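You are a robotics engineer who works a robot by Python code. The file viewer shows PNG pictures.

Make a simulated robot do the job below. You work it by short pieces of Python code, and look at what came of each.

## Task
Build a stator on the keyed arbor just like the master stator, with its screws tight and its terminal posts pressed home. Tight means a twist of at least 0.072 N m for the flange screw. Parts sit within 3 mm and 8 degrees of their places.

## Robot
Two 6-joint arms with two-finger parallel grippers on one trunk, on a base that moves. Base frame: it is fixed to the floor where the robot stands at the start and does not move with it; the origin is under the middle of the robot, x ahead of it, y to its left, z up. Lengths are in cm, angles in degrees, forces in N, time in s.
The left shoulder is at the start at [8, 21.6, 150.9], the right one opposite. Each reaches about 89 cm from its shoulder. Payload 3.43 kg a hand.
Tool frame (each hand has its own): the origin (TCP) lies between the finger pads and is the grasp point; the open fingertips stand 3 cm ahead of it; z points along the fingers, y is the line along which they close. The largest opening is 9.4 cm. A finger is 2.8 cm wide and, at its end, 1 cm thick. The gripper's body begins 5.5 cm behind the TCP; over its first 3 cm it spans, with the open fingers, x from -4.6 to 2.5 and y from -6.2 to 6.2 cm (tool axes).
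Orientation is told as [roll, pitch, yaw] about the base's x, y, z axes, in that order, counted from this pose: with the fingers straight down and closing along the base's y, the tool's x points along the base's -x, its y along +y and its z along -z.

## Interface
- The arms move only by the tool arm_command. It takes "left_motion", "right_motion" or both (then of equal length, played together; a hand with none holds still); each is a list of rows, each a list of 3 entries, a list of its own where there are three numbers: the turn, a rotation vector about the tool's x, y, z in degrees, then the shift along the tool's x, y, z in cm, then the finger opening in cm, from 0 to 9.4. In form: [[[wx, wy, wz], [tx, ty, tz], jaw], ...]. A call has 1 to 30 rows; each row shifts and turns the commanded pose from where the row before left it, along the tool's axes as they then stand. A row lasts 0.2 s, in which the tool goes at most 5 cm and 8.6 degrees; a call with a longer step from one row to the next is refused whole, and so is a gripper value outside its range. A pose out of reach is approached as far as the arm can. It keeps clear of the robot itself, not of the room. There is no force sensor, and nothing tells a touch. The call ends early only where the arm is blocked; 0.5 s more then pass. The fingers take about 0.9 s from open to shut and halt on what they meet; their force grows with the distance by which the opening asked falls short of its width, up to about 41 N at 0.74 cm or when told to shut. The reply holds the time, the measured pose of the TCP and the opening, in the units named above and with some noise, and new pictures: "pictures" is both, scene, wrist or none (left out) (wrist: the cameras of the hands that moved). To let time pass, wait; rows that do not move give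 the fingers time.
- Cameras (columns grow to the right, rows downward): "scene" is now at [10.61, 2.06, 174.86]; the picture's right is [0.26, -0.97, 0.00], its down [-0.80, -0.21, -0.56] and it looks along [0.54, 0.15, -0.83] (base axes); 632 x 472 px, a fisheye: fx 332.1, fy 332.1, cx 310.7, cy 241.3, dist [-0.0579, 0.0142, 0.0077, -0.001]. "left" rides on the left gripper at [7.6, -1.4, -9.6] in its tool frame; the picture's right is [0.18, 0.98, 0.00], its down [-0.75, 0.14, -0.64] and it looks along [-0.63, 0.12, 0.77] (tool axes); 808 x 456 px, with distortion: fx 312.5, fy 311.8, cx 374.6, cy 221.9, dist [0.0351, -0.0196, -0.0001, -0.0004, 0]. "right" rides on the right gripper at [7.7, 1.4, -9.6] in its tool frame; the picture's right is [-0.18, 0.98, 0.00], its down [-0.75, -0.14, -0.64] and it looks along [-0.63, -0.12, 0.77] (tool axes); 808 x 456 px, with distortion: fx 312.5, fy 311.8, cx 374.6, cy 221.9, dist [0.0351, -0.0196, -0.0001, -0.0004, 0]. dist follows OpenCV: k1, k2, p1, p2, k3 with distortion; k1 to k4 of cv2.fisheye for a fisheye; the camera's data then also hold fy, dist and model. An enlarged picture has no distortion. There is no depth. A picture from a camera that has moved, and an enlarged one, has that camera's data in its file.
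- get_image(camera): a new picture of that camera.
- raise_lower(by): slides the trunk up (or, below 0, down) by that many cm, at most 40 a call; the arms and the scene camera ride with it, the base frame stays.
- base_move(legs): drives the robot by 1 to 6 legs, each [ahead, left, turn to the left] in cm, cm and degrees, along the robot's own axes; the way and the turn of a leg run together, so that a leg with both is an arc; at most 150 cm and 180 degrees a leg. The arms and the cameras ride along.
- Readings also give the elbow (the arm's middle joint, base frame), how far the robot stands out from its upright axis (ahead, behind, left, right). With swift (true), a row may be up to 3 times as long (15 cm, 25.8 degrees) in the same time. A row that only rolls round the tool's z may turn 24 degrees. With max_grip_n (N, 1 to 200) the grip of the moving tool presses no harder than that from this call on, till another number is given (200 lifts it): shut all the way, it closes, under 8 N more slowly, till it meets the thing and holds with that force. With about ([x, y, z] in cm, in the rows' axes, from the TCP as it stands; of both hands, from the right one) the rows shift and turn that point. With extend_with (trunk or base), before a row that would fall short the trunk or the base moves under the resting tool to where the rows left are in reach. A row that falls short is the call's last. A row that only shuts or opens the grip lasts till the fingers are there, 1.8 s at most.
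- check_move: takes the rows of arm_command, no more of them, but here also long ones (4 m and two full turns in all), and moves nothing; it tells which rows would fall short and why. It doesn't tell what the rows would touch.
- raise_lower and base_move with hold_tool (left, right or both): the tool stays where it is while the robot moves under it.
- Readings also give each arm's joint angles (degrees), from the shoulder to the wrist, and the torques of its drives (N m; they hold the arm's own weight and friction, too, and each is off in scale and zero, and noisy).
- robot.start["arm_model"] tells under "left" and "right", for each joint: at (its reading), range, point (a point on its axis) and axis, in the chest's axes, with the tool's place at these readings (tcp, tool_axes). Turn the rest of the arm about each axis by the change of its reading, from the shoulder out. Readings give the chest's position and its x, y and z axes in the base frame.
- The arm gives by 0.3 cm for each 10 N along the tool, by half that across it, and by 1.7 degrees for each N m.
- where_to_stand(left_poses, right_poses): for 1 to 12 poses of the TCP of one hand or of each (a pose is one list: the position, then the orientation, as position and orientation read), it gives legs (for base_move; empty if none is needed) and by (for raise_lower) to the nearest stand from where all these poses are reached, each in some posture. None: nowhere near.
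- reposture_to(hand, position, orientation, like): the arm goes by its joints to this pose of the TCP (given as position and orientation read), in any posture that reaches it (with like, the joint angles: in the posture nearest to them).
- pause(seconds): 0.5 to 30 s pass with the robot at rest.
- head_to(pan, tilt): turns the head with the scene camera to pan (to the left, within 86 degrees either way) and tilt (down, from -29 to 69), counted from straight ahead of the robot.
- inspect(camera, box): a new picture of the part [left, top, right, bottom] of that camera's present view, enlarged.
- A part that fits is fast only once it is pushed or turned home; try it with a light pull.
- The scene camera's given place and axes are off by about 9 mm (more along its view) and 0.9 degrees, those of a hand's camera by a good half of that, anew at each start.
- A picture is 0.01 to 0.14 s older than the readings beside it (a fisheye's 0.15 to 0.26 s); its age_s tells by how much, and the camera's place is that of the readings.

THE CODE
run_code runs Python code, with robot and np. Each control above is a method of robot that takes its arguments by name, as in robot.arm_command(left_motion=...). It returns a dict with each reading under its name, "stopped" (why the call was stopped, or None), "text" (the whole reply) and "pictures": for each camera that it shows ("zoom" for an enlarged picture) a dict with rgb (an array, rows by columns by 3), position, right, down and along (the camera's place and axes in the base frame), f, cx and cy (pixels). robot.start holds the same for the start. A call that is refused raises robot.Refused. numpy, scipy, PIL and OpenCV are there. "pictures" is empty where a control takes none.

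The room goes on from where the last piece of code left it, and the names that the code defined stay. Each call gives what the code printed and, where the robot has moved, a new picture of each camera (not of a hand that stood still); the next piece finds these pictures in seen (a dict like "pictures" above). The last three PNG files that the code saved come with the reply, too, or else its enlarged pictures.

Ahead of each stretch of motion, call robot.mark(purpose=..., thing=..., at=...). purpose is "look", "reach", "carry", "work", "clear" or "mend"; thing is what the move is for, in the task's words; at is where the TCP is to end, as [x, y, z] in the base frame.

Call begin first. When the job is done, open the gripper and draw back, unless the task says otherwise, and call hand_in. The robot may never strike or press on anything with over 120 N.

Request:
begin()

```text
The code runs in /workdir/runs/start0.
time: 0.0
left_position: [31.83, 67.06, 104.04]
left_orientation: [0.0, 0.0, 0.0]
left_width: 9.4
left_joint angles: [62.3, 26.9, 0.0, 77.5, 0.0, -104.5, -62.2]
left_joint torques: [-0.25, 15.22, -0.32, 6.35, 0.02, -0.08, 0.06]
left_elbow: [17.12, 38.96, 120.09]
right_position: [45.8, -5.05, 104.07]
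right_orientation: [0.0, 0.0, -0.1]
right_width: 9.39
right_joint angles: [-23.8, 11.0, 0.0, 101.3, 0.0, -112.3, 23.8]
right_joint torques: [-0.05, 8.43, -0.25, 5.99, -0.07, 0.05, -0.05]
right_elbow: [17.74, -17.26, 116.26]
trunk travel left (down, up): [-84.0, 0.0]
robot x, y, heading: [0.17, -0.06, 0.1]
stands out: [50.9, 33.2, 73.3, 30.8]
chest position: [0.04, 0.16, 150.79]
chest axes: [[1.0, 0.0, -0.0002], [0.0, 1.0, -0.0001], [0.0002, 0.0001, 1.0]]
head pan, tilt: [15.0, 55.8]
at 0 s; pictures: scene, right, left
```

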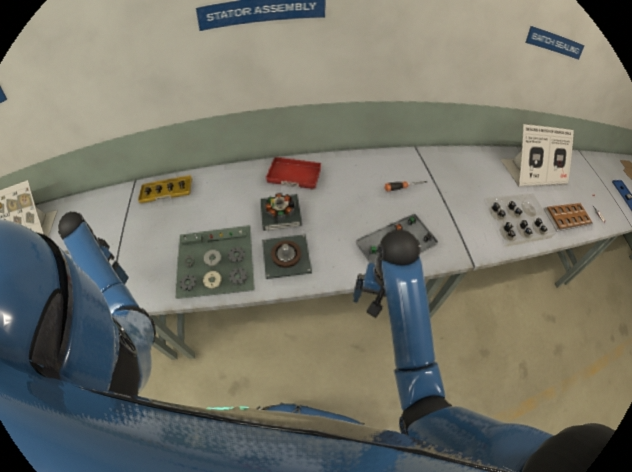

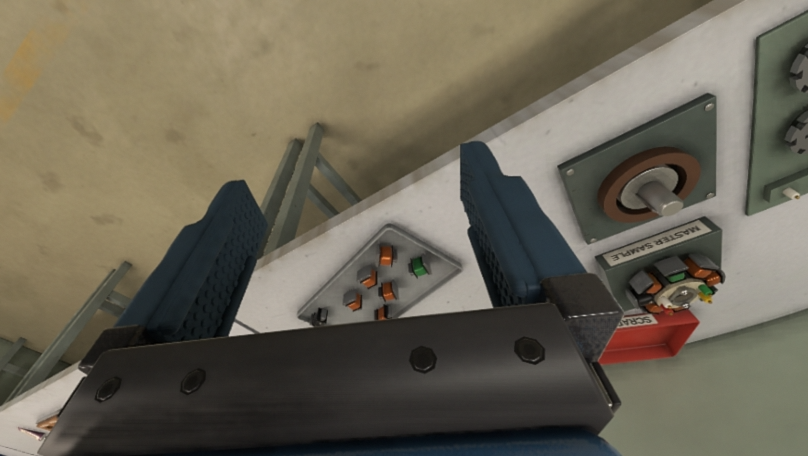

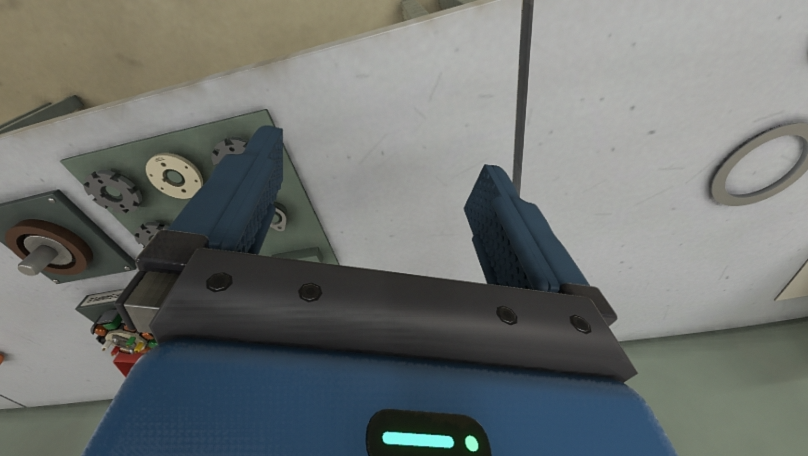

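```python
print({k:v for k,v in robot.start.items() if k not in('pictures','text','arm_model')})
print(robot.start['arm_model'])
for c,p in robot.start['pictures'].items(): print(c,{k:v for k,v in p.items() if k!='rgb'})
r=robot.inspect(camera='scene',box=[165,215,265,305])
print({k:v for k,v in r['pictures']['zoom'].items() if k!='rgb'}, r['pictures']['zoom']['rgb'].shape)
r=robot.inspect(camera='scene',box=[240,150,340,290])
r=robot.inspect(camera='scene',box=[345,165,455,275])
```

```text
{'stopped': None, 'time': 0.0, 'left_position': [31.83, 67.06, 104.04], 'left_orientation': [0.0, 0.0, 0.0], 'left_width': 9.4, 'left_joint angles': [62.3, 26.9, 0.0, 77.5, 0.0, -104.5, -62.2], 'left_joint torques': [-0.25, 15.22, -0.32, 6.35, 0.02, -0.08, 0.06], 'left_elbow': [17.12, 38.96, 120.09], 'right_position': [45.8, -5.05, 104.07], 'right_orientation': [0.0, 0.0, -0.1], 'right_width': 9.39, 'right_joint angles': [-23.8, 11.0, 0.0, 101.3, 0.0, -112.3, 23.8], 'right_joint torques': [-0.05, 8.43, -0.25, 5.99, -0.07, 0.05, -0.05], 'right_elbow': [17.74, -17.26, 116.26], 'trunk travel left (down, up)': [-84.0, 0.0], 'robot x, y, heading': [0.17, -0.06, 0.1], 'stands out': [50.9, 33.2, 73.3, 30.8], 'chest position': [0.04, 0.16, 150.79], 'chest axes': [[1.0, 0.0, -0.0002], [0.0, 1.0, -0.0001], [0.0002, 0.0001, 1.0]], 'head pan, tilt': [15.0, 55.8]}
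{'left': {'at': [62.25, 26.93, 0.0, 77.53, 0.0, -104.47, -62.25], 'range': [[-107.0, 107.0], [-66.0, 124.0], [0.0, 0.0], [2.0, 147.0], [-164.0, 164.0], [-115.0, 115.0], [-172.0, 172.0]], 'point': [[7.97, 21.54, 10.21], [7.97, 21.54, 0.03], [10.27, 25.9, -9.67], [17.16, 38.99, -30.61], [22.17, 48.52, -31.65], [31.9, 67.02, -26.25], [31.9, 67.03, -33.25]], 'axis': [[-0.0002, -0.0001, 1.0], [0.885, -0.4656, 0.0001], [0.0, 0.0, 0.0], [0.885, -0.4656, 0.0001], [-0.4508, -0.8569, -0.25], [0.885, -0.4656, 0.0], [-0.0001, -0.0001, 1.0]], 'slides': [False, False, False, False, False, False, False], 'tcp': [31.91, 67.03, -46.75], 'tool_axes': [[-1.0, -0.0001, -0.0001], [-0.0001, 1.0, 0.0001], [0.0001, 0.0001, -1.0]]}, 'right': {'at': [-23.75, 10.95, 0.0, 101.33, 0.0, -112.29, 23.75], 'range': [[-107.0, 107.0], [-66.0, 124.0], [0.0, 0.0], [2.0, 147.0], [-164.0, 164.0], [-115.0, 115.0], [-172.0, 172.0]], 'point': [[7.97, -21.58, 10.21], [7.97, -21.58, 0.02], [9.87, -20.75, -10.66], [17.61, -17.34, -34.86], [27.5, -12.99, -34.43], [45.79, -4.94, -26.24], [45.79, -4.94, -33.24]], 'axis': [[0.0002, 0.0001, -1.0], [0.4028, -0.9153, -0.0001], [0.0, 0.0, 0.0], [0.4028, -0.9153, -0.0001], [0.8469, 0.3726, 0.3794], [0.4027, -0.9153, 0.0], [0.0002, 0.0001, -1.0]], 'slides': [False, False, False, False, False, False, False], 'tcp': [45.79, -4.94, -46.74], 'tool_axes': [[-1.0, 0.0001, -0.0002], [0.0001, 1.0, 0.0001], [0.0002, 0.0001, -1.0]]}}
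scene {'position': array([ 10.61,   2.06, 174.86]), 'right': array([ 2.590e-01, -9.659e-01,  1.000e-04]), 'down': array([-0.7986, -0.2142, -0.5625]), 'along': array([ 0.5433,  0.1456, -0.8268]), 'f': 332.1, 'cx': 310.7, 'cy': 241.3, 'fy': 332.1, 'dist': array([-0.0579,  0.0142,  0.0077, -0.001 ]), 'model': 'fisheye', 'age_s': 0.243}
right {'position': array([ 38.17,  -3.4 , 113.78]), 'right': array([ 1.832e-01,  9.831e-01, -7.000e-04]), 'down': array([ 0.7528, -0.1398,  0.6433]), 'along': array([ 0.6323, -0.1184, -0.7656]), 'f': 312.5, 'cx': 374.6, 'cy': 221.9, 'fy': 311.8, 'dist': array([ 0.0351, -0.0196, -0.0001, -0.0004,  0.    ]), 'model': 'radial', 'age_s': 0.018}
left {'position': array([ 24.31,  65.67, 113.8 ]), 'right': array([-0.1842,  0.9829,  0.0016]), 'down': array([0.7547, 0.1403, 0.6409]), 'along': array([ 0.6296,  0.1192, -0.7677]), 'f': 312.5, 'cx': 374.6, 'cy': 221.9, 'fy': 311.8, 'dist': array([ 0.0351, -0.0196, -0.0001, -0.0004,  0.    ]), 'model': 'radial', 'age_s': 0.035}
{'position': array([ 10.61,   2.06, 174.86]), 'right': array([ 2.590e-01, -9.659e-01,  1.000e-04]), 'down': array([-0.7986, -0.2142, -0.5625]), 'along': array([ 0.5433,  0.1456, -0.8268]), 'f': 1837.1, 'cx': 887.1, 'cy': 200.9, 'age_s': 0.243} (632, 632, 3)
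at 0 s; pictures: 002_zoom.png, 003_zoom.png, 004_zoom.png
```

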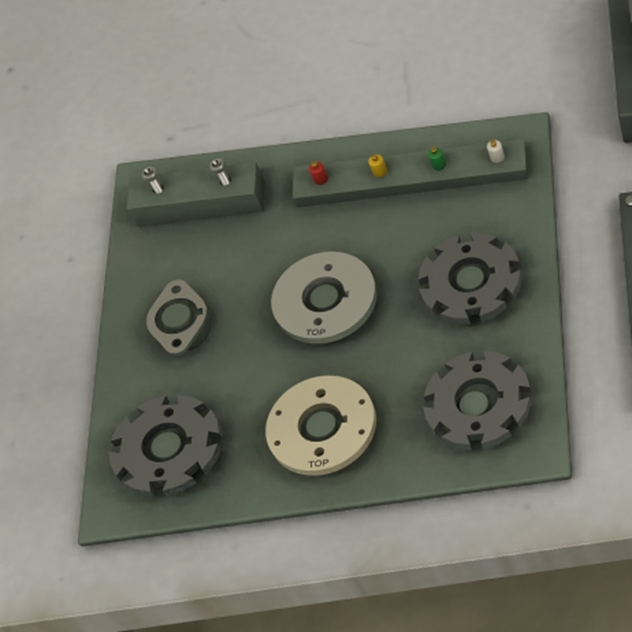

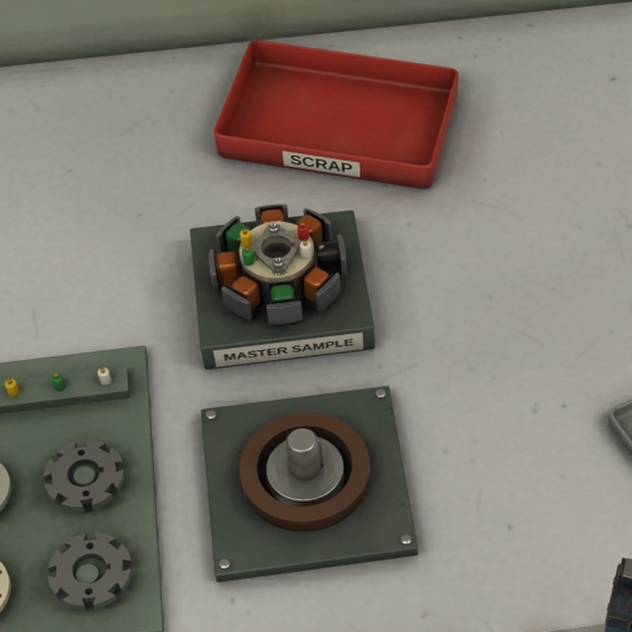

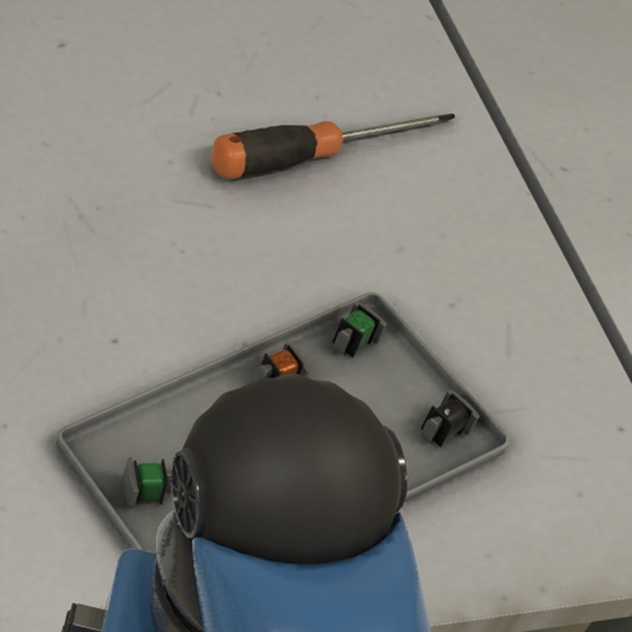

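```python
r=robot.inspect(camera='scene',box=[258,184,306,232])
zm=r['pictures']['zoom']
r=robot.inspect(camera='scene',box=[258,228,316,286])
za=r['pictures']['zoom']
r=robot.inspect(camera='scene',box=[130,160,200,230])
```

```text
at 0 s; pictures: 005_zoom.png, 006_zoom.png, 007_zoom.png
```

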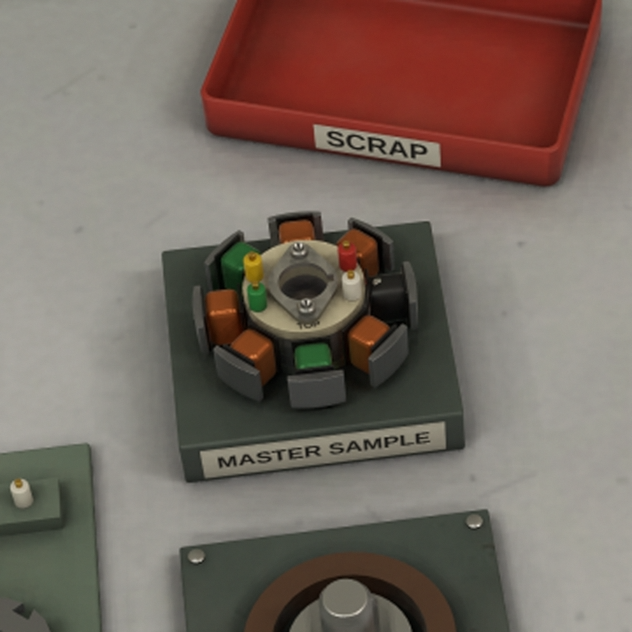

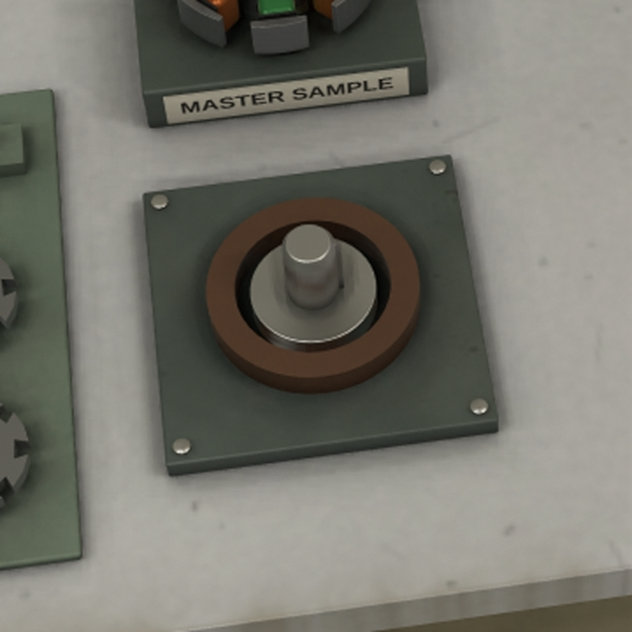

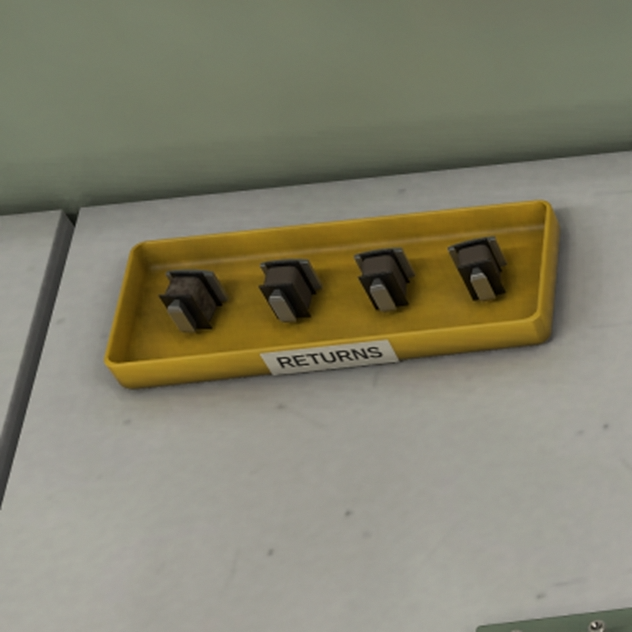

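```python
r=robot.inspect(camera='right',box=[600,215,740,335])
zm2=r['pictures']['zoom']
r=robot.inspect(camera='right',box=[570,110,730,250])
za2=r['pictures']['zoom']
r=robot.inspect(camera='right',box=[290,215,470,335])
zt2=r['pictures']['zoom']
```

```text
at 0 s; pictures: 008_zoom.png, 009_zoom.png, 010_zoom.png
```

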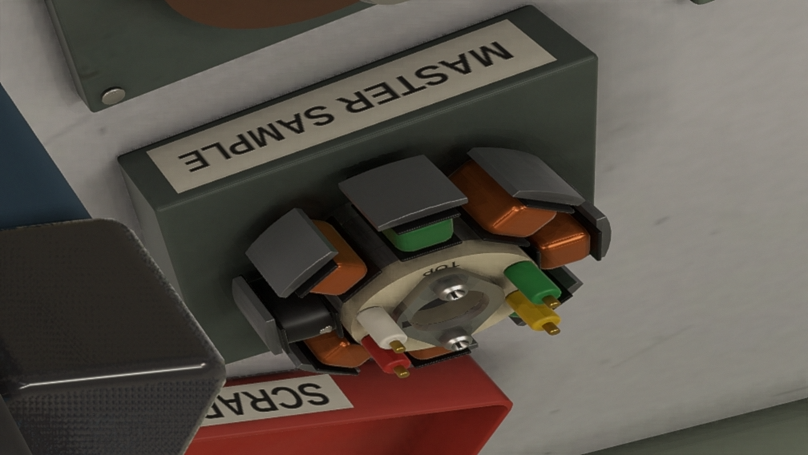

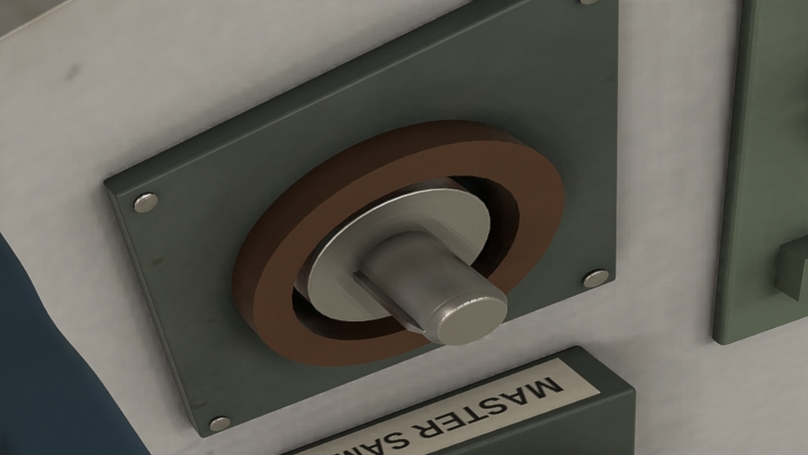

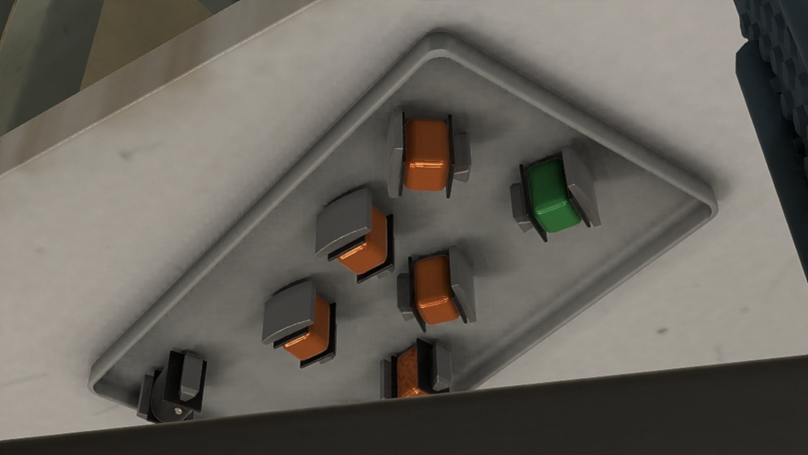

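```python
r=robot.inspect(camera='left',box=[60,280,180,380])
zm3=r['pictures']['zoom']
r=robot.inspect(camera='left',box=[60,120,260,260])
zp3=r['pictures']['zoom']
r=robot.inspect(camera='right',box=[630,240,730,320])
zm4=r['pictures']['zoom']
```

```text
at 0 s; pictures: 011_zoom.png, 012_zoom.png, 013_zoom.png
```

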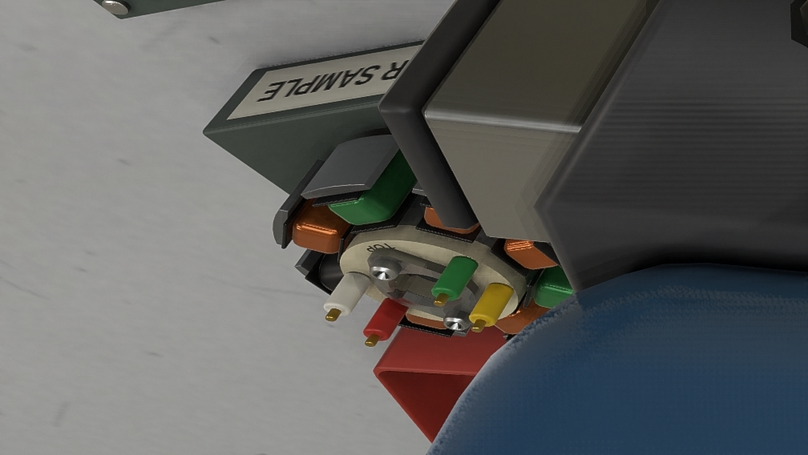

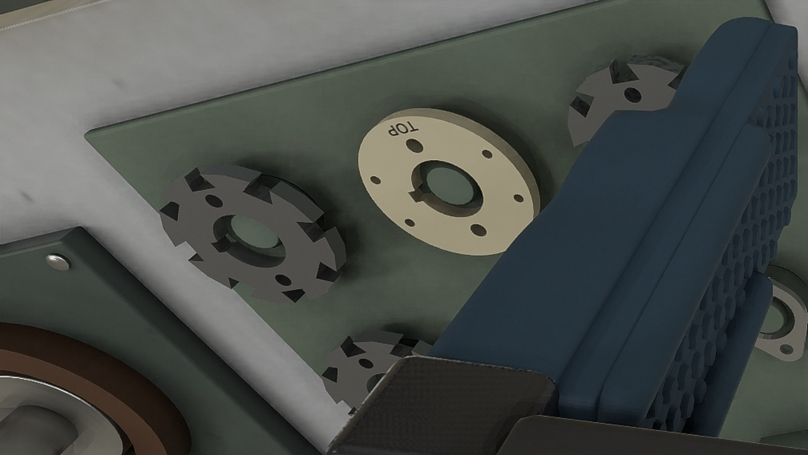

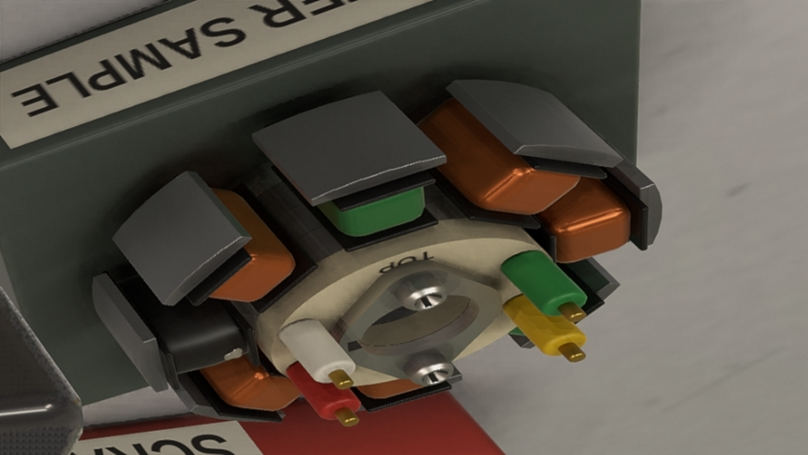

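```python
import cv2, numpy as np
from PIL import Image, ImageDraw
from scipy.spatial.transform import Rotation as Rot
from scipy.optimize import least_squares
np.set_printoptions(precision=3,suppress=True,linewidth=150)
def Kof(p): return np.array([[p['f'],0,p['cx']],[0,p.get('fy',p['f']),p['cy']],[0,0,1.]])
def Rof(p): return np.array([p['right'],p['down'],p['along']],float).T
def ray(p,u,v):
    m=p.get('model')
    pt=np.array([[[u,v]]],float)
    if m=='fisheye': x,y=cv2.fisheye.undistortPoints(pt,Kof(p),np.array(p['dist'],float))[0,0]
    elif m=='radial': x,y=cv2.undistortPoints(pt,Kof(p),np.array(p['dist'],float))[0,0]
    else: x,y=(u-p['cx'])/p['f'],(v-p['cy'])/p.get('fy',p['f'])
    d=Rof(p)@np.array([x,y,1.]); return np.array(p['position'],float),d/np.linalg.norm(d)
def proj(p,P):
    P=np.atleast_2d(np.array(P,float)); c=(P-p['position'])@Rof(p)
    m=p.get('model')
    if m=='fisheye': return cv2.fisheye.projectPoints(c.reshape(-1,1,3),np.zeros(3),np.zeros(3),Kof(p),np.array(p['dist'],float))[0].reshape(-1,2)
    if m=='radial': return cv2.projectPoints(c,np.zeros(3),np.zeros(3),Kof(p),np.array(p['dist'],float))[0].reshape(-1,2)
    return np.c_[c[:,0]/c[:,2]*p['f']+p['cx'],c[:,1]/c[:,2]*p.get('fy',p['f'])+p['cy']]
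def onz(p,u,v,z):
    o,d=ray(p,u,v); return o+d*(z-o[2])/d[2]
def tri(obs):
    A=np.zeros((3,3));b=np.zeros(3);rs=[ray(*o) for o in obs]
    for o,d in rs:
        M=np.eye(3)-np.outer(d,d);A+=M;b+=M@o
    P=np.linalg.solve(A,b)
    return P,[round(float(np.linalg.norm(np.cross(P-o,d))),2) for o,d in rs]
print(tri([(za,479,406),(za2,146,203)]))
print(tri([(za,437,166),(za2,220,424)]))
print(tri([(za,159,202),(za2,596,278),(zp3,57,262)][:2]))
print('arbor top',tri([(za,308,243),(za2,472,320)]))
print('near-left rivet',tri([(za,182,446),(za2,589,0),(zp3,57,262)]))
print('master screw near',tri([(zm,306,306),(zm2,453,291),(zm3,383,271)]))
print('master screw far',tri([(zm,298,249),(zm2,458,343),(zm3,455,323)]))
print('white',tri([(zm,351,274),(zm2,398,348),(zm3,331,317)]))
print('red',tri([(zm,346,244),(zm2,403,373),(zm3,371,342)]))
print('green',tri([(zm,257,286),(zm2,553,304),(zm3,440,301)]))
print('yellow',tri([(zm,253,256),(zm2,554,330),(zm3,477,328)]))
```

```text
(array([61.551, 15.957, 81.136]), [0.23, 0.23])
(array([73.682, 21.319, 81.379]), [0.2, 0.2])
(array([68.321, 33.768, 81.157]), [0.17, 0.17])
arbor top (array([64.899, 24.857, 86.098]), [0.16, 0.16])
near-left rivet (array([56.409, 28.724, 80.283]), [0.15, 0.5, 0.37])
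master screw near (array([80.808, 32.071, 85.99 ]), [0.18, 0.54, 0.41])
master screw far (array([84.259, 33.594, 86.035]), [0.2, 0.56, 0.4])
white (array([82.63 , 30.266, 86.959]), [0.22, 0.56, 0.39])
red (array([84.408, 31.085, 86.964]), [0.2, 0.56, 0.41])
green (array([80.685, 34.548, 86.966]), [0.26, 0.58, 0.41])
yellow (array([82.446, 35.352, 86.984]), [0.25, 0.55, 0.39])
at 0 s; pictures: none, as the robot has not moved
```

```python
S0=robot.start['pictures']['scene']
for n,(u,v,z) in dict(edgeL=(160,313,80),edgeM=(300,297,80),edgeR=(460,270,80),backL=(140,179,80),backR=(415,146,80),plateNL=(176,297,80.3),plateNR=(254,289,80.3),plateFR=(250,226,80.3),plateFL=(180,234,80.3),
   sd_h=(386,187,81.3),sd_t=(427,181,81.3),trayL=(357,241,81),trayF=(415,214,81),trayR=(438,241,81),scrap=(294,172,81)).items():
    print(n,onz(S0,u,v,z))
r=robot.inspect(camera='scene',box=[0,165,80,245])
r=robot.inspect(camera='scene',box=[480,110,632,262])
r=robot.inspect(camera='scene',box=[170,222,230,282]);zp=r['pictures']['zoom']
```

```text
edgeL [32.388 59.418 80.   ]
edgeM [51.688 16.536 80.   ]
edgeR [ 74.768 -35.499  80.   ]
backL [ 86.055 103.421  80.   ]
backR [138.164 -14.652  80.   ]
plateNL [39.567 56.103 80.3  ]
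plateNR [50.256 31.432 80.3  ]
plateFR [73.521 41.589 80.3  ]
plateFL [63.3  66.64 80.3 ]
sd_h [105.03   -3.594  81.3  ]
sd_t [114.15  -20.543  81.3  ]
trayL [76.542  3.207 81.   ]
trayF [ 94.602 -16.332  81.   ]
trayR [ 84.392 -26.036  81.   ]
scrap [103.473  33.988  81.   ]
at 0 s; pictures: 014_zoom.png, 015_zoom.png, 016_zoom.png
```

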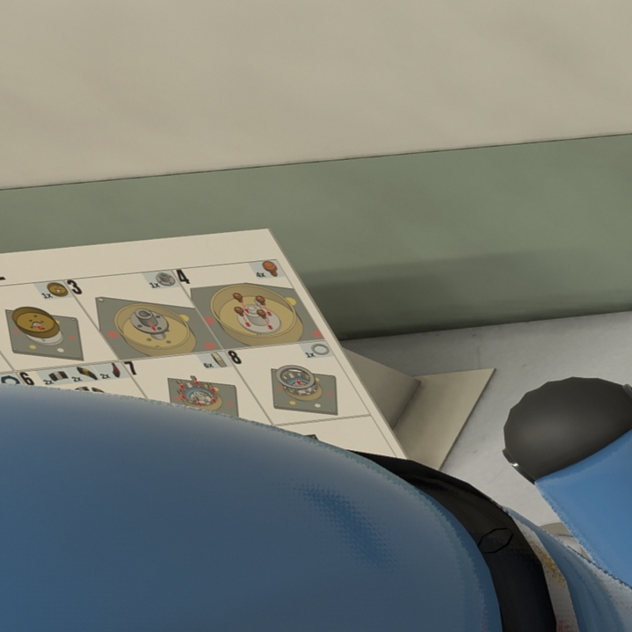

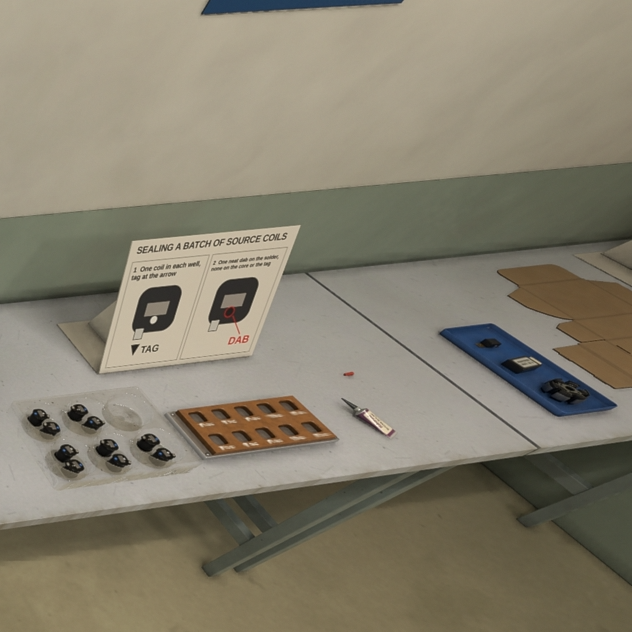

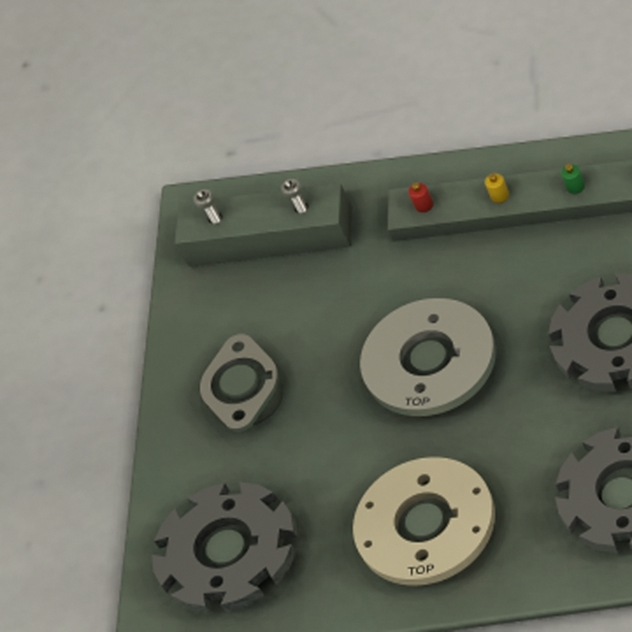

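```python
AM=robot.start['arm_model']
def fk(side,q):
    m=AM[side]; R=np.eye(3); t=np.zeros(3)
    for i in range(7):
        a=np.array(m['axis'][i],float)
        if np.linalg.norm(a)<.5: continue
        Ri=Rot.from_rotvec(a/np.linalg.norm(a)*np.radians(q[i]-m['at'][i])).as_matrix(); p=np.array(m['point'][i])
        t=t+R@(p-Ri@p); R=R@Ri
        if i==1: el=R@np.array(m['point'][3])+t
    return R@np.array(m['tcp'])+t, R@np.array(m['tool_axes']).T, el
R0=np.diag([-1.,1,-1])
def Rori(o): return Rot.from_euler('xyz',o,degrees=True).as_matrix()@R0
def ik(side,P,R,q0=None):
    m=AM[side]; q0=np.array(m['at'] if q0 is None else q0,float); idx=[0,1,3,4,5,6]
    def f(x):
        q=q0.copy();q[idx]=x;p,r,_=fk(side,q)
        return np.r_[p-P,Rot.from_matrix(r@R.T).as_rotvec()*30]
    s=least_squares(f,q0[idx]);q=q0.copy();q[idx]=s.x
    return q,np.linalg.norm(s.fun)
for z in (0,30): print(onz(S0,310,405,z))
for chest in (140,135,130):
  print('chest',chest)
  for side,P in [('left',(44,4,83)),('left',(44,4,95)),('left',(44,4,104)),('left',(38,36,83)),('left',(38,36,95)),('left',(56,38,84)),('right',(44,4,85)),('right',(44,4,95)),('right',(38,-28,83)),('right',(38,-28,95)),('right',(69,-42,83))]:
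    q,e=ik(side,np.array(P)-[0,0,chest],R0); print(side,P,q.round(0),round(e,2),'elbow',(fk(side,q)[2]+[0,0,chest]).round(0))
```

```text
[27.078  6.831  0.   ]
[24.253  6.012 30.   ]
chest 140
left (44, 4, 83) [-26.   7.   0.  88.   0. -95.  26.] 0.0 elbow [ 15.  18. 105.]
left (44, 4, 95) [ -26.   10.    0.  106.    0. -116.   26.] 0.0 elbow [ 17.  17. 105.]
left (44, 4, 104) [ -26.   16.    0.  115.    0. -131.   26.] 0.0 elbow [ 20.  16. 106.]
left (38, 36, 83) [ 26.  -4.   0. 100.   0. -96. -26.] 0.0 elbow [  9.  22. 104.]
left (38, 36, 95) [  26.   -0.    0.  118.    0. -118.  -26.] 0.0 elbow [ 11.  23. 104.]
left (56, 38, 84) [ 19.  26.   0.  63.   0. -89. -19.] 0.0 elbow [ 26.  28. 109.]
right (44, 4, 85) [-35.  14.   0.  83.   0. -96.  35.] 0.0 elbow [ 18. -15. 106.]
right (44, 4, 95) [ -35.   16.    0.   97.    0. -114.   35.] 0.0 elbow [ 19. -14. 106.]
right (38, -28, 83) [ 12.  -8.   0. 104.  -0. -96. -12.] 0.0 elbow [  7. -21. 104.]
right (38, -28, 95) [  12.   -4.    0.  123.   -0. -119.  -12.] 0.0 elbow [  9. -22. 104.]
right (69, -42, 83) [ 19.  54.   0.  12.  -0. -62. -19.] 4.84 elbow [ 38. -32. 122.]
chest 135
left (44, 4, 83) [ -26.    7.    0.   96.    0. -104.   26.] 0.0 elbow [ 15.  18. 100.]
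left (44, 4, 95) [ -26.   13.    0.  111.    0. -125.   26.] 0.0 elbow [ 19.  16. 101.]
left (44, 4, 104) [ -26.   21.    0.  118.    0. -140.   26.] 0.0 elbow [ 23.  14. 103.]
left (38, 36, 83) [  26.   -3.    0.  109.    0. -105.  -26.] 0.0 elbow [10. 22. 99.]
left (38, 36, 95) [  26.    3.    0.  124.    0. -128.  -26.] 0.0 elbow [13. 24. 99.]
left (56, 38, 84) [ 19.  25.   0.  73.   0. -98. -19.] 0.0 elbow [ 26.  28. 104.]
right (44, 4, 85) [ -35.   14.    0.   91.    0. -105.   35.] 0.0 elbow [ 18. -14. 101.]
right (44, 4, 95) [ -35.   19.    0.  103.    0. -122.   35.] 0.0 elbow [ 20. -13. 102.]
right (38, -28, 83) [  12.   -7.    0.  113.   -0. -105.  -12.] 0.0 elbow [  7. -21.  99.]
right (38, -28, 95) [  12.   -0.    0.  129.   -0. -128.  -12.] 0.0 elbow [ 11. -22.  99.]
right (69, -42, 83) [ 19.  58.   0.  12.  -0. -67. -19.] 2.79 elbow [ 39. -32. 119.]
chest 130
left (44, 4, 83) [ -26.    9.    0.  103.    0. -112.   26.] 0.0 elbow [16. 17. 95.]
left (44, 4, 95) [ -26.   17.    0.  116.    0. -133.   26.] 0.0 elbow [21. 15. 97.]
left (44, 4, 104) [ -26.   28.    0.  120.    0. -148.   26.] 0.0 elbow [ 26.  13. 100.]
left (38, 36, 83) [  26.   -1.    0.  116.    0. -114.  -26.] 0.0 elbow [11. 23. 94.]
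left (38, 36, 95) [  26.    8.    0.  129.    0. -137.  -26.] 0.0 elbow [16. 25. 95.]
left (56, 38, 84) [  19.   26.    0.   80.    0. -106.  -19.] 0.0 elbow [26. 28. 99.]
right (44, 4, 85) [ -35.   16.    0.   97.    0. -114.   35.] 0.0 elbow [ 19. -14.  96.]
right (44, 4, 95) [ -35.   23.    0.  107.    0. -130.   35.] 0.0 elbow [ 22. -11.  98.]
right (38, -28, 83) [  12.   -5.    0.  120.   -0. -115.  -12.] 0.0 elbow [  8. -22.  94.]
right (38, -28, 95) [  12.    5.    0.  133.   -0. -138.  -12.] 0.0 elbow [ 15. -23.  94.]
right (69, -42, 83) [ 19.  62.   0.  12.  -0. -73. -19.] 1.02 elbow [ 40. -32. 116.]
at 0 s; pictures: none, as the robot has not moved
```

```python
th=np.radians(23.7); D=np.array([29.6,0.8])
V=np.array([[np.sin(th),-(1-np.cos(th))],[1-np.cos(th),np.sin(th)]])/th
a,l=np.linalg.solve(V,D); print(a,l)
robot.mark(purpose='reach',thing='stator parts on the bench',at=[73.7,14.6,104])
r=robot.base_move(legs=[[float(a),float(l),23.7]])
print(r['text'])
```

```text
29.34220070038135 -5.333356249503624
time: 3.4
left_position: [32.21, 74.9, 104.04]
left_orientation: [0.0, 0.1, 23.4]
left_width: 9.4
left_joint angles: [62.3, 26.9, 0.0, 77.5, 0.0, -104.4, -62.3]
left_joint torques: [-0.14, 15.26, -0.15, 6.47, 0.11, -0.11, 0.03]
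left_elbow: [29.92, 43.36, 120.43]
right_position: [73.67, 14.33, 104.13]
right_orientation: [0.1, 0.0, 23.4]
right_width: 9.39
right_joint angles: [-23.8, 11.0, 0.0, 101.3, 0.0, -112.3, 23.8]
right_joint torques: [0.0, 7.9, -0.09, 6.28, -0.07, 0.09, 0.02]
right_elbow: [52.82, -8.15, 115.9]
trunk travel left (down, up): [-84.0, 0.0]
robot x, y, heading: [29.9, 1.25, 23.3]
stands out: [50.8, 37.8, 73.3, 33.5]
chest position: [29.44, 0.71, 150.89]
chest axes: [[0.9178, 0.3971, 0.0008], [-0.3971, 0.9178, -0.0002], [-0.0008, -0.0001, 1.0]]
head pan, tilt: [15.0, 55.8]
at 3 s; pictures: scene, right, left
```

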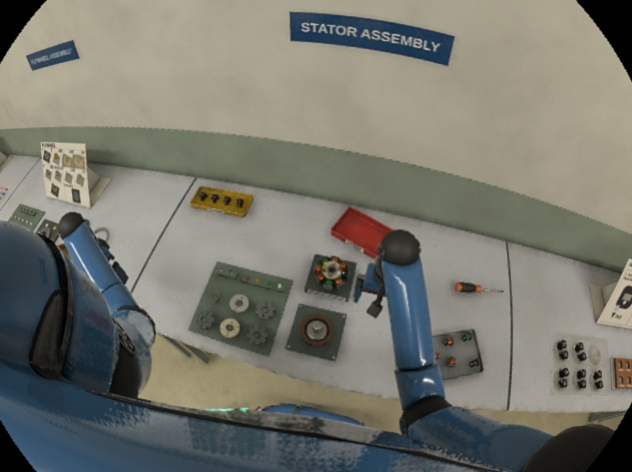

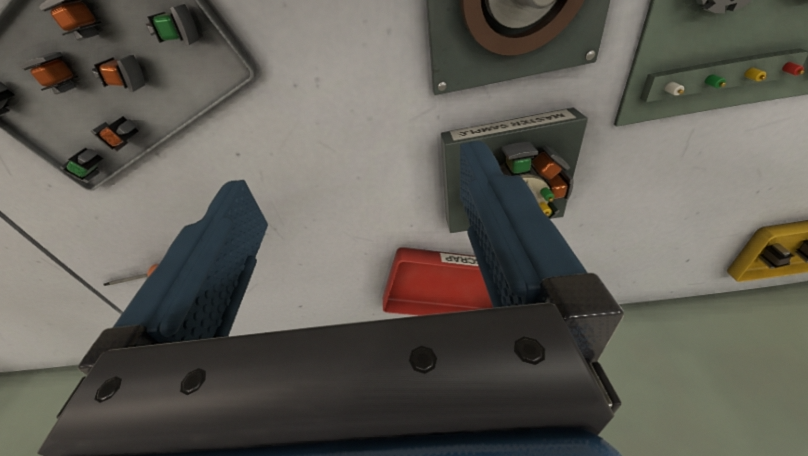

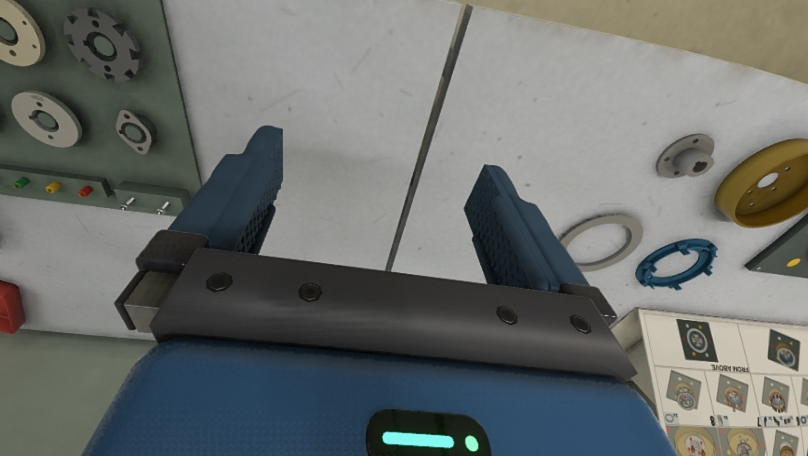

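```python
Z={}
def zoom(name,cam,box):
    r=robot.inspect(camera=cam,box=[int(round(b)) for b in box]); p=r['pictures']['zoom']; p['cam']=cam; p['box']=box
    p['rd']={k:v for k,v in r.items() if k not in('pictures','text')}; Z[name]=p; return p
B1={c:dict(seen[c]) for c in seen}
p=zoom('r1_tray','right',[0,0,230,130]); print(p['rd'], p['f'])
zoom('r1_tray2','right',[20,90,200,195])
zoom('r1_master','right',[470,125,605,225]);
```

```text
{'stopped': None, '3.42 times; it has an f, cx and cy of its own': ''} 1070.3
at 3 s; pictures: 019_zoom.png, 020_zoom.png, 021_zoom.png
```

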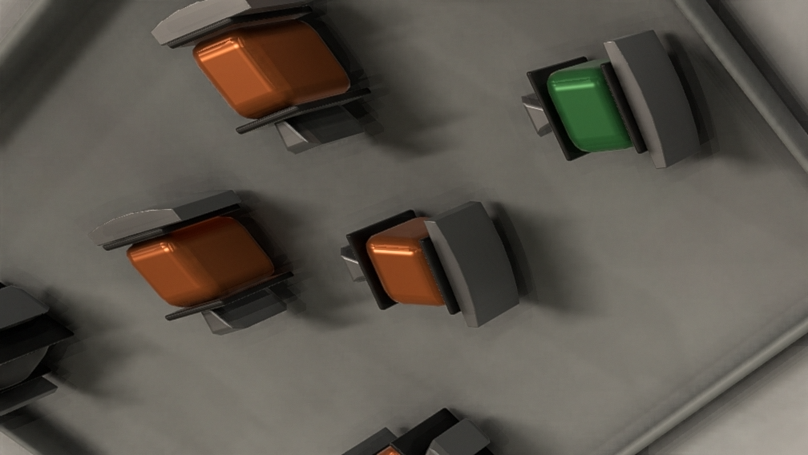

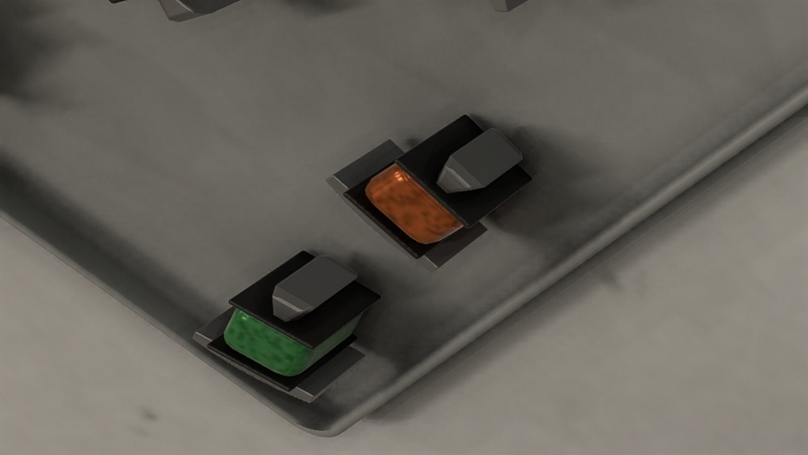

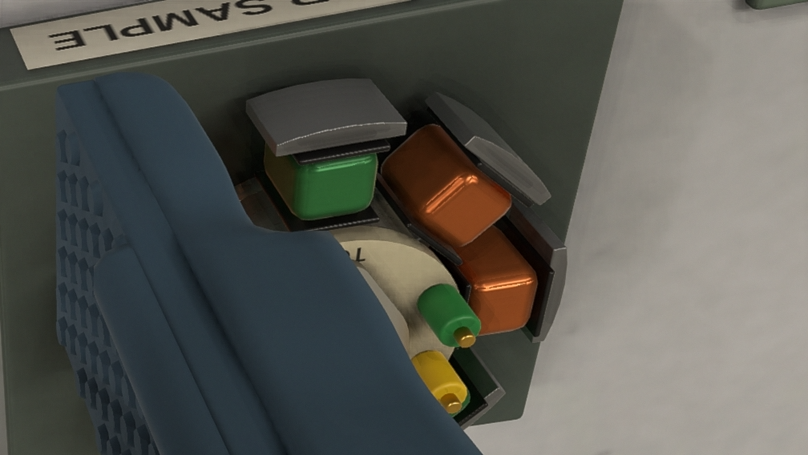

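```python
zoom('l1_a','left',[0,0,170,96]);
zoom('l1_b','left',[0,80,170,176]);
zoom('l1_c','left',[0,150,200,240]);
```

```text
at 3 s; pictures: 022_zoom.png, 023_zoom.png, 024_zoom.png
```

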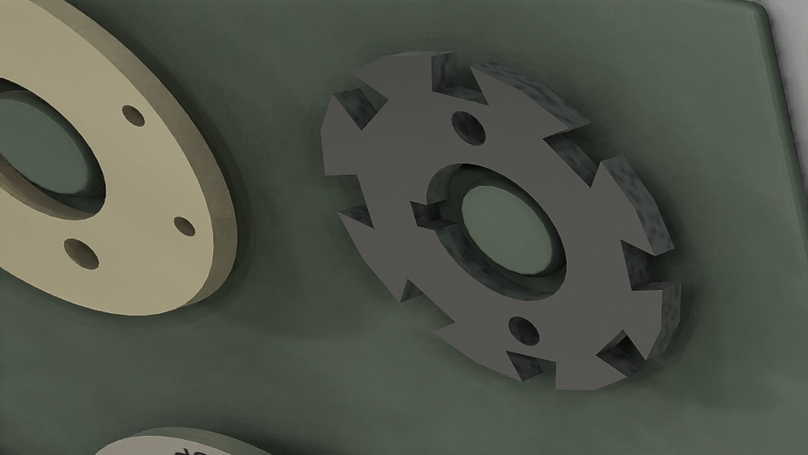

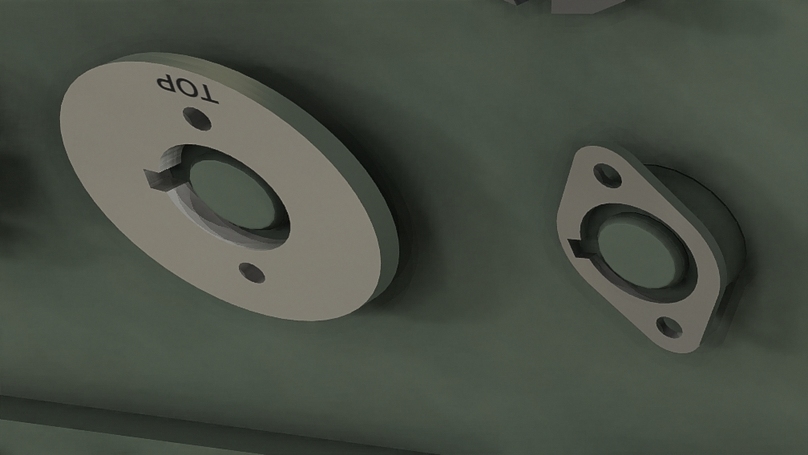

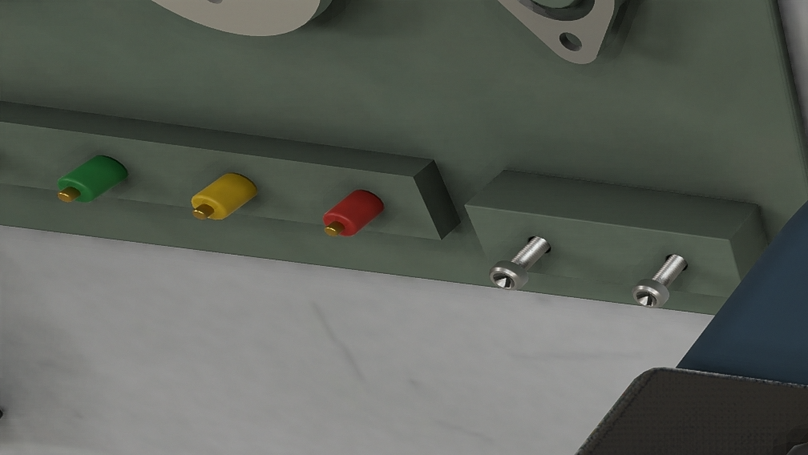

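```python
zoom('s1_master','scene',[305,248,357,300]);
zoom('s1_arbor','scene',[285,300,349,364]);
zoom('s1_plate','scene',[188,255,294,361]);
```

```text
at 3 s; pictures: 025_zoom.png, 026_zoom.png, 027_zoom.png
```

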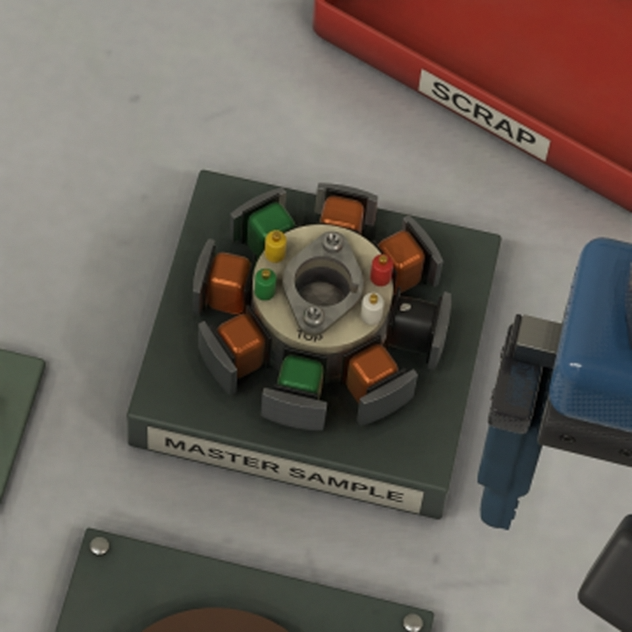

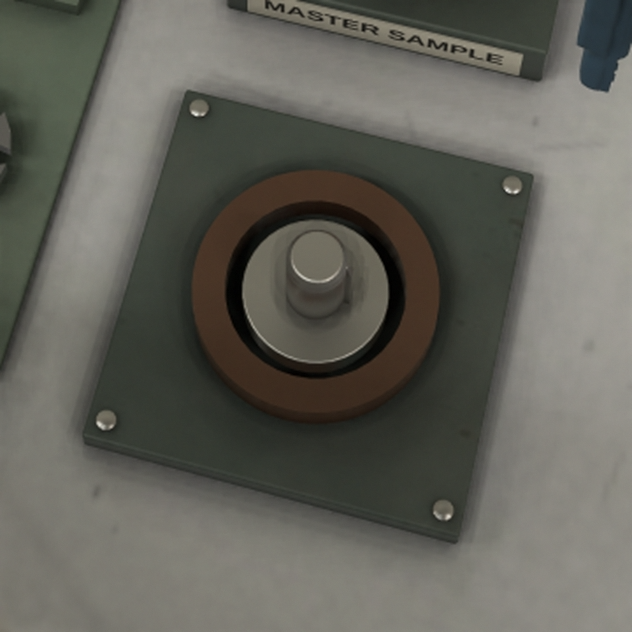

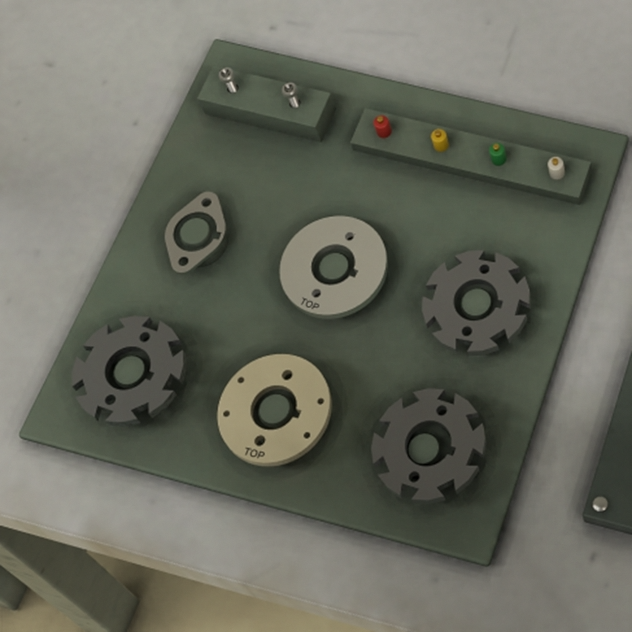

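```python
for k,p in Z.items(): print(k,p['position'],p['right'],p['along'],p['f'])
for c in B1: print(c,B1[c]['position'],B1[c]['right'],B1[c]['along'])
for i in range(4):
    r=robot.get_image(camera='left'); p=r['pictures']['left']; print(p['position'],p['right'],p['along'])
print(r['text']); print(r.keys())
import os; print(os.listdir('.'))
```

```text
r1_tray [ 65.9   12.75 113.77] [-0.222  0.975 -0.001] [ 0.627  0.141 -0.766] 1070.3
r1_tray2 [ 65.9   12.75 113.77] [-0.222  0.975 -0.001] [ 0.627  0.141 -0.766] 1366.1
r1_master [ 65.9   12.75 113.77] [-0.222  0.975 -0.001] [ 0.627  0.141 -0.766] 1427.4
l1_a [ 25.86  70.57 113.65] [-0.56   0.829 -0.001] [ 0.533  0.359 -0.766] 1430.0
l1_b [ 25.86  70.57 113.65] [-0.56   0.829 -0.001] [ 0.533  0.359 -0.766] 1481.7
l1_c [ 25.86  70.57 113.65] [-0.56   0.829 -0.001] [ 0.533  0.359 -0.766] 1276.5
s1_master [ 38.44   6.78 174.87] [ 0.621 -0.784  0.   ] [ 0.442  0.35  -0.826] 2357.6
s1_arbor [ 38.44   6.78 174.87] [ 0.621 -0.784  0.   ] [ 0.442  0.35  -0.826] 2357.6
s1_plate [ 38.44   6.78 174.87] [ 0.621 -0.784  0.   ] [ 0.442  0.35  -0.826] 1742.1
scene [ 38.44   6.78 174.87] [ 0.621 -0.784  0.   ] [ 0.442  0.35  -0.826]
right [ 65.9   12.75 113.77] [-0.222  0.975 -0.001] [ 0.627  0.141 -0.766]
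left [ 25.86  70.57 113.65] [-0.56   0.829 -0.001] [ 0.533  0.359 -0.766]
[ 25.86  70.57 113.65] [-0.56   0.829 -0.001] [ 0.533  0.359 -0.766]
[ 25.86  70.57 113.65] [-0.56   0.829 -0.001] [ 0.533  0.359 -0.766]
[ 25.86  70.57 113.65] [-0.56   0.829 -0.001] [ 0.533  0.359 -0.766]
[ 25.86  70.57 113.65] [-0.56   0.829 -0.001] [ 0.533  0.359 -0.766]
taken
dict_keys(['stopped', 'text', 'taken', 'pictures'])
['now.json', '.link', '.new', '.mark', '.shown', 'printed.txt', 'pics']
at 3 s; pictures: none, as the robot has not moved
```

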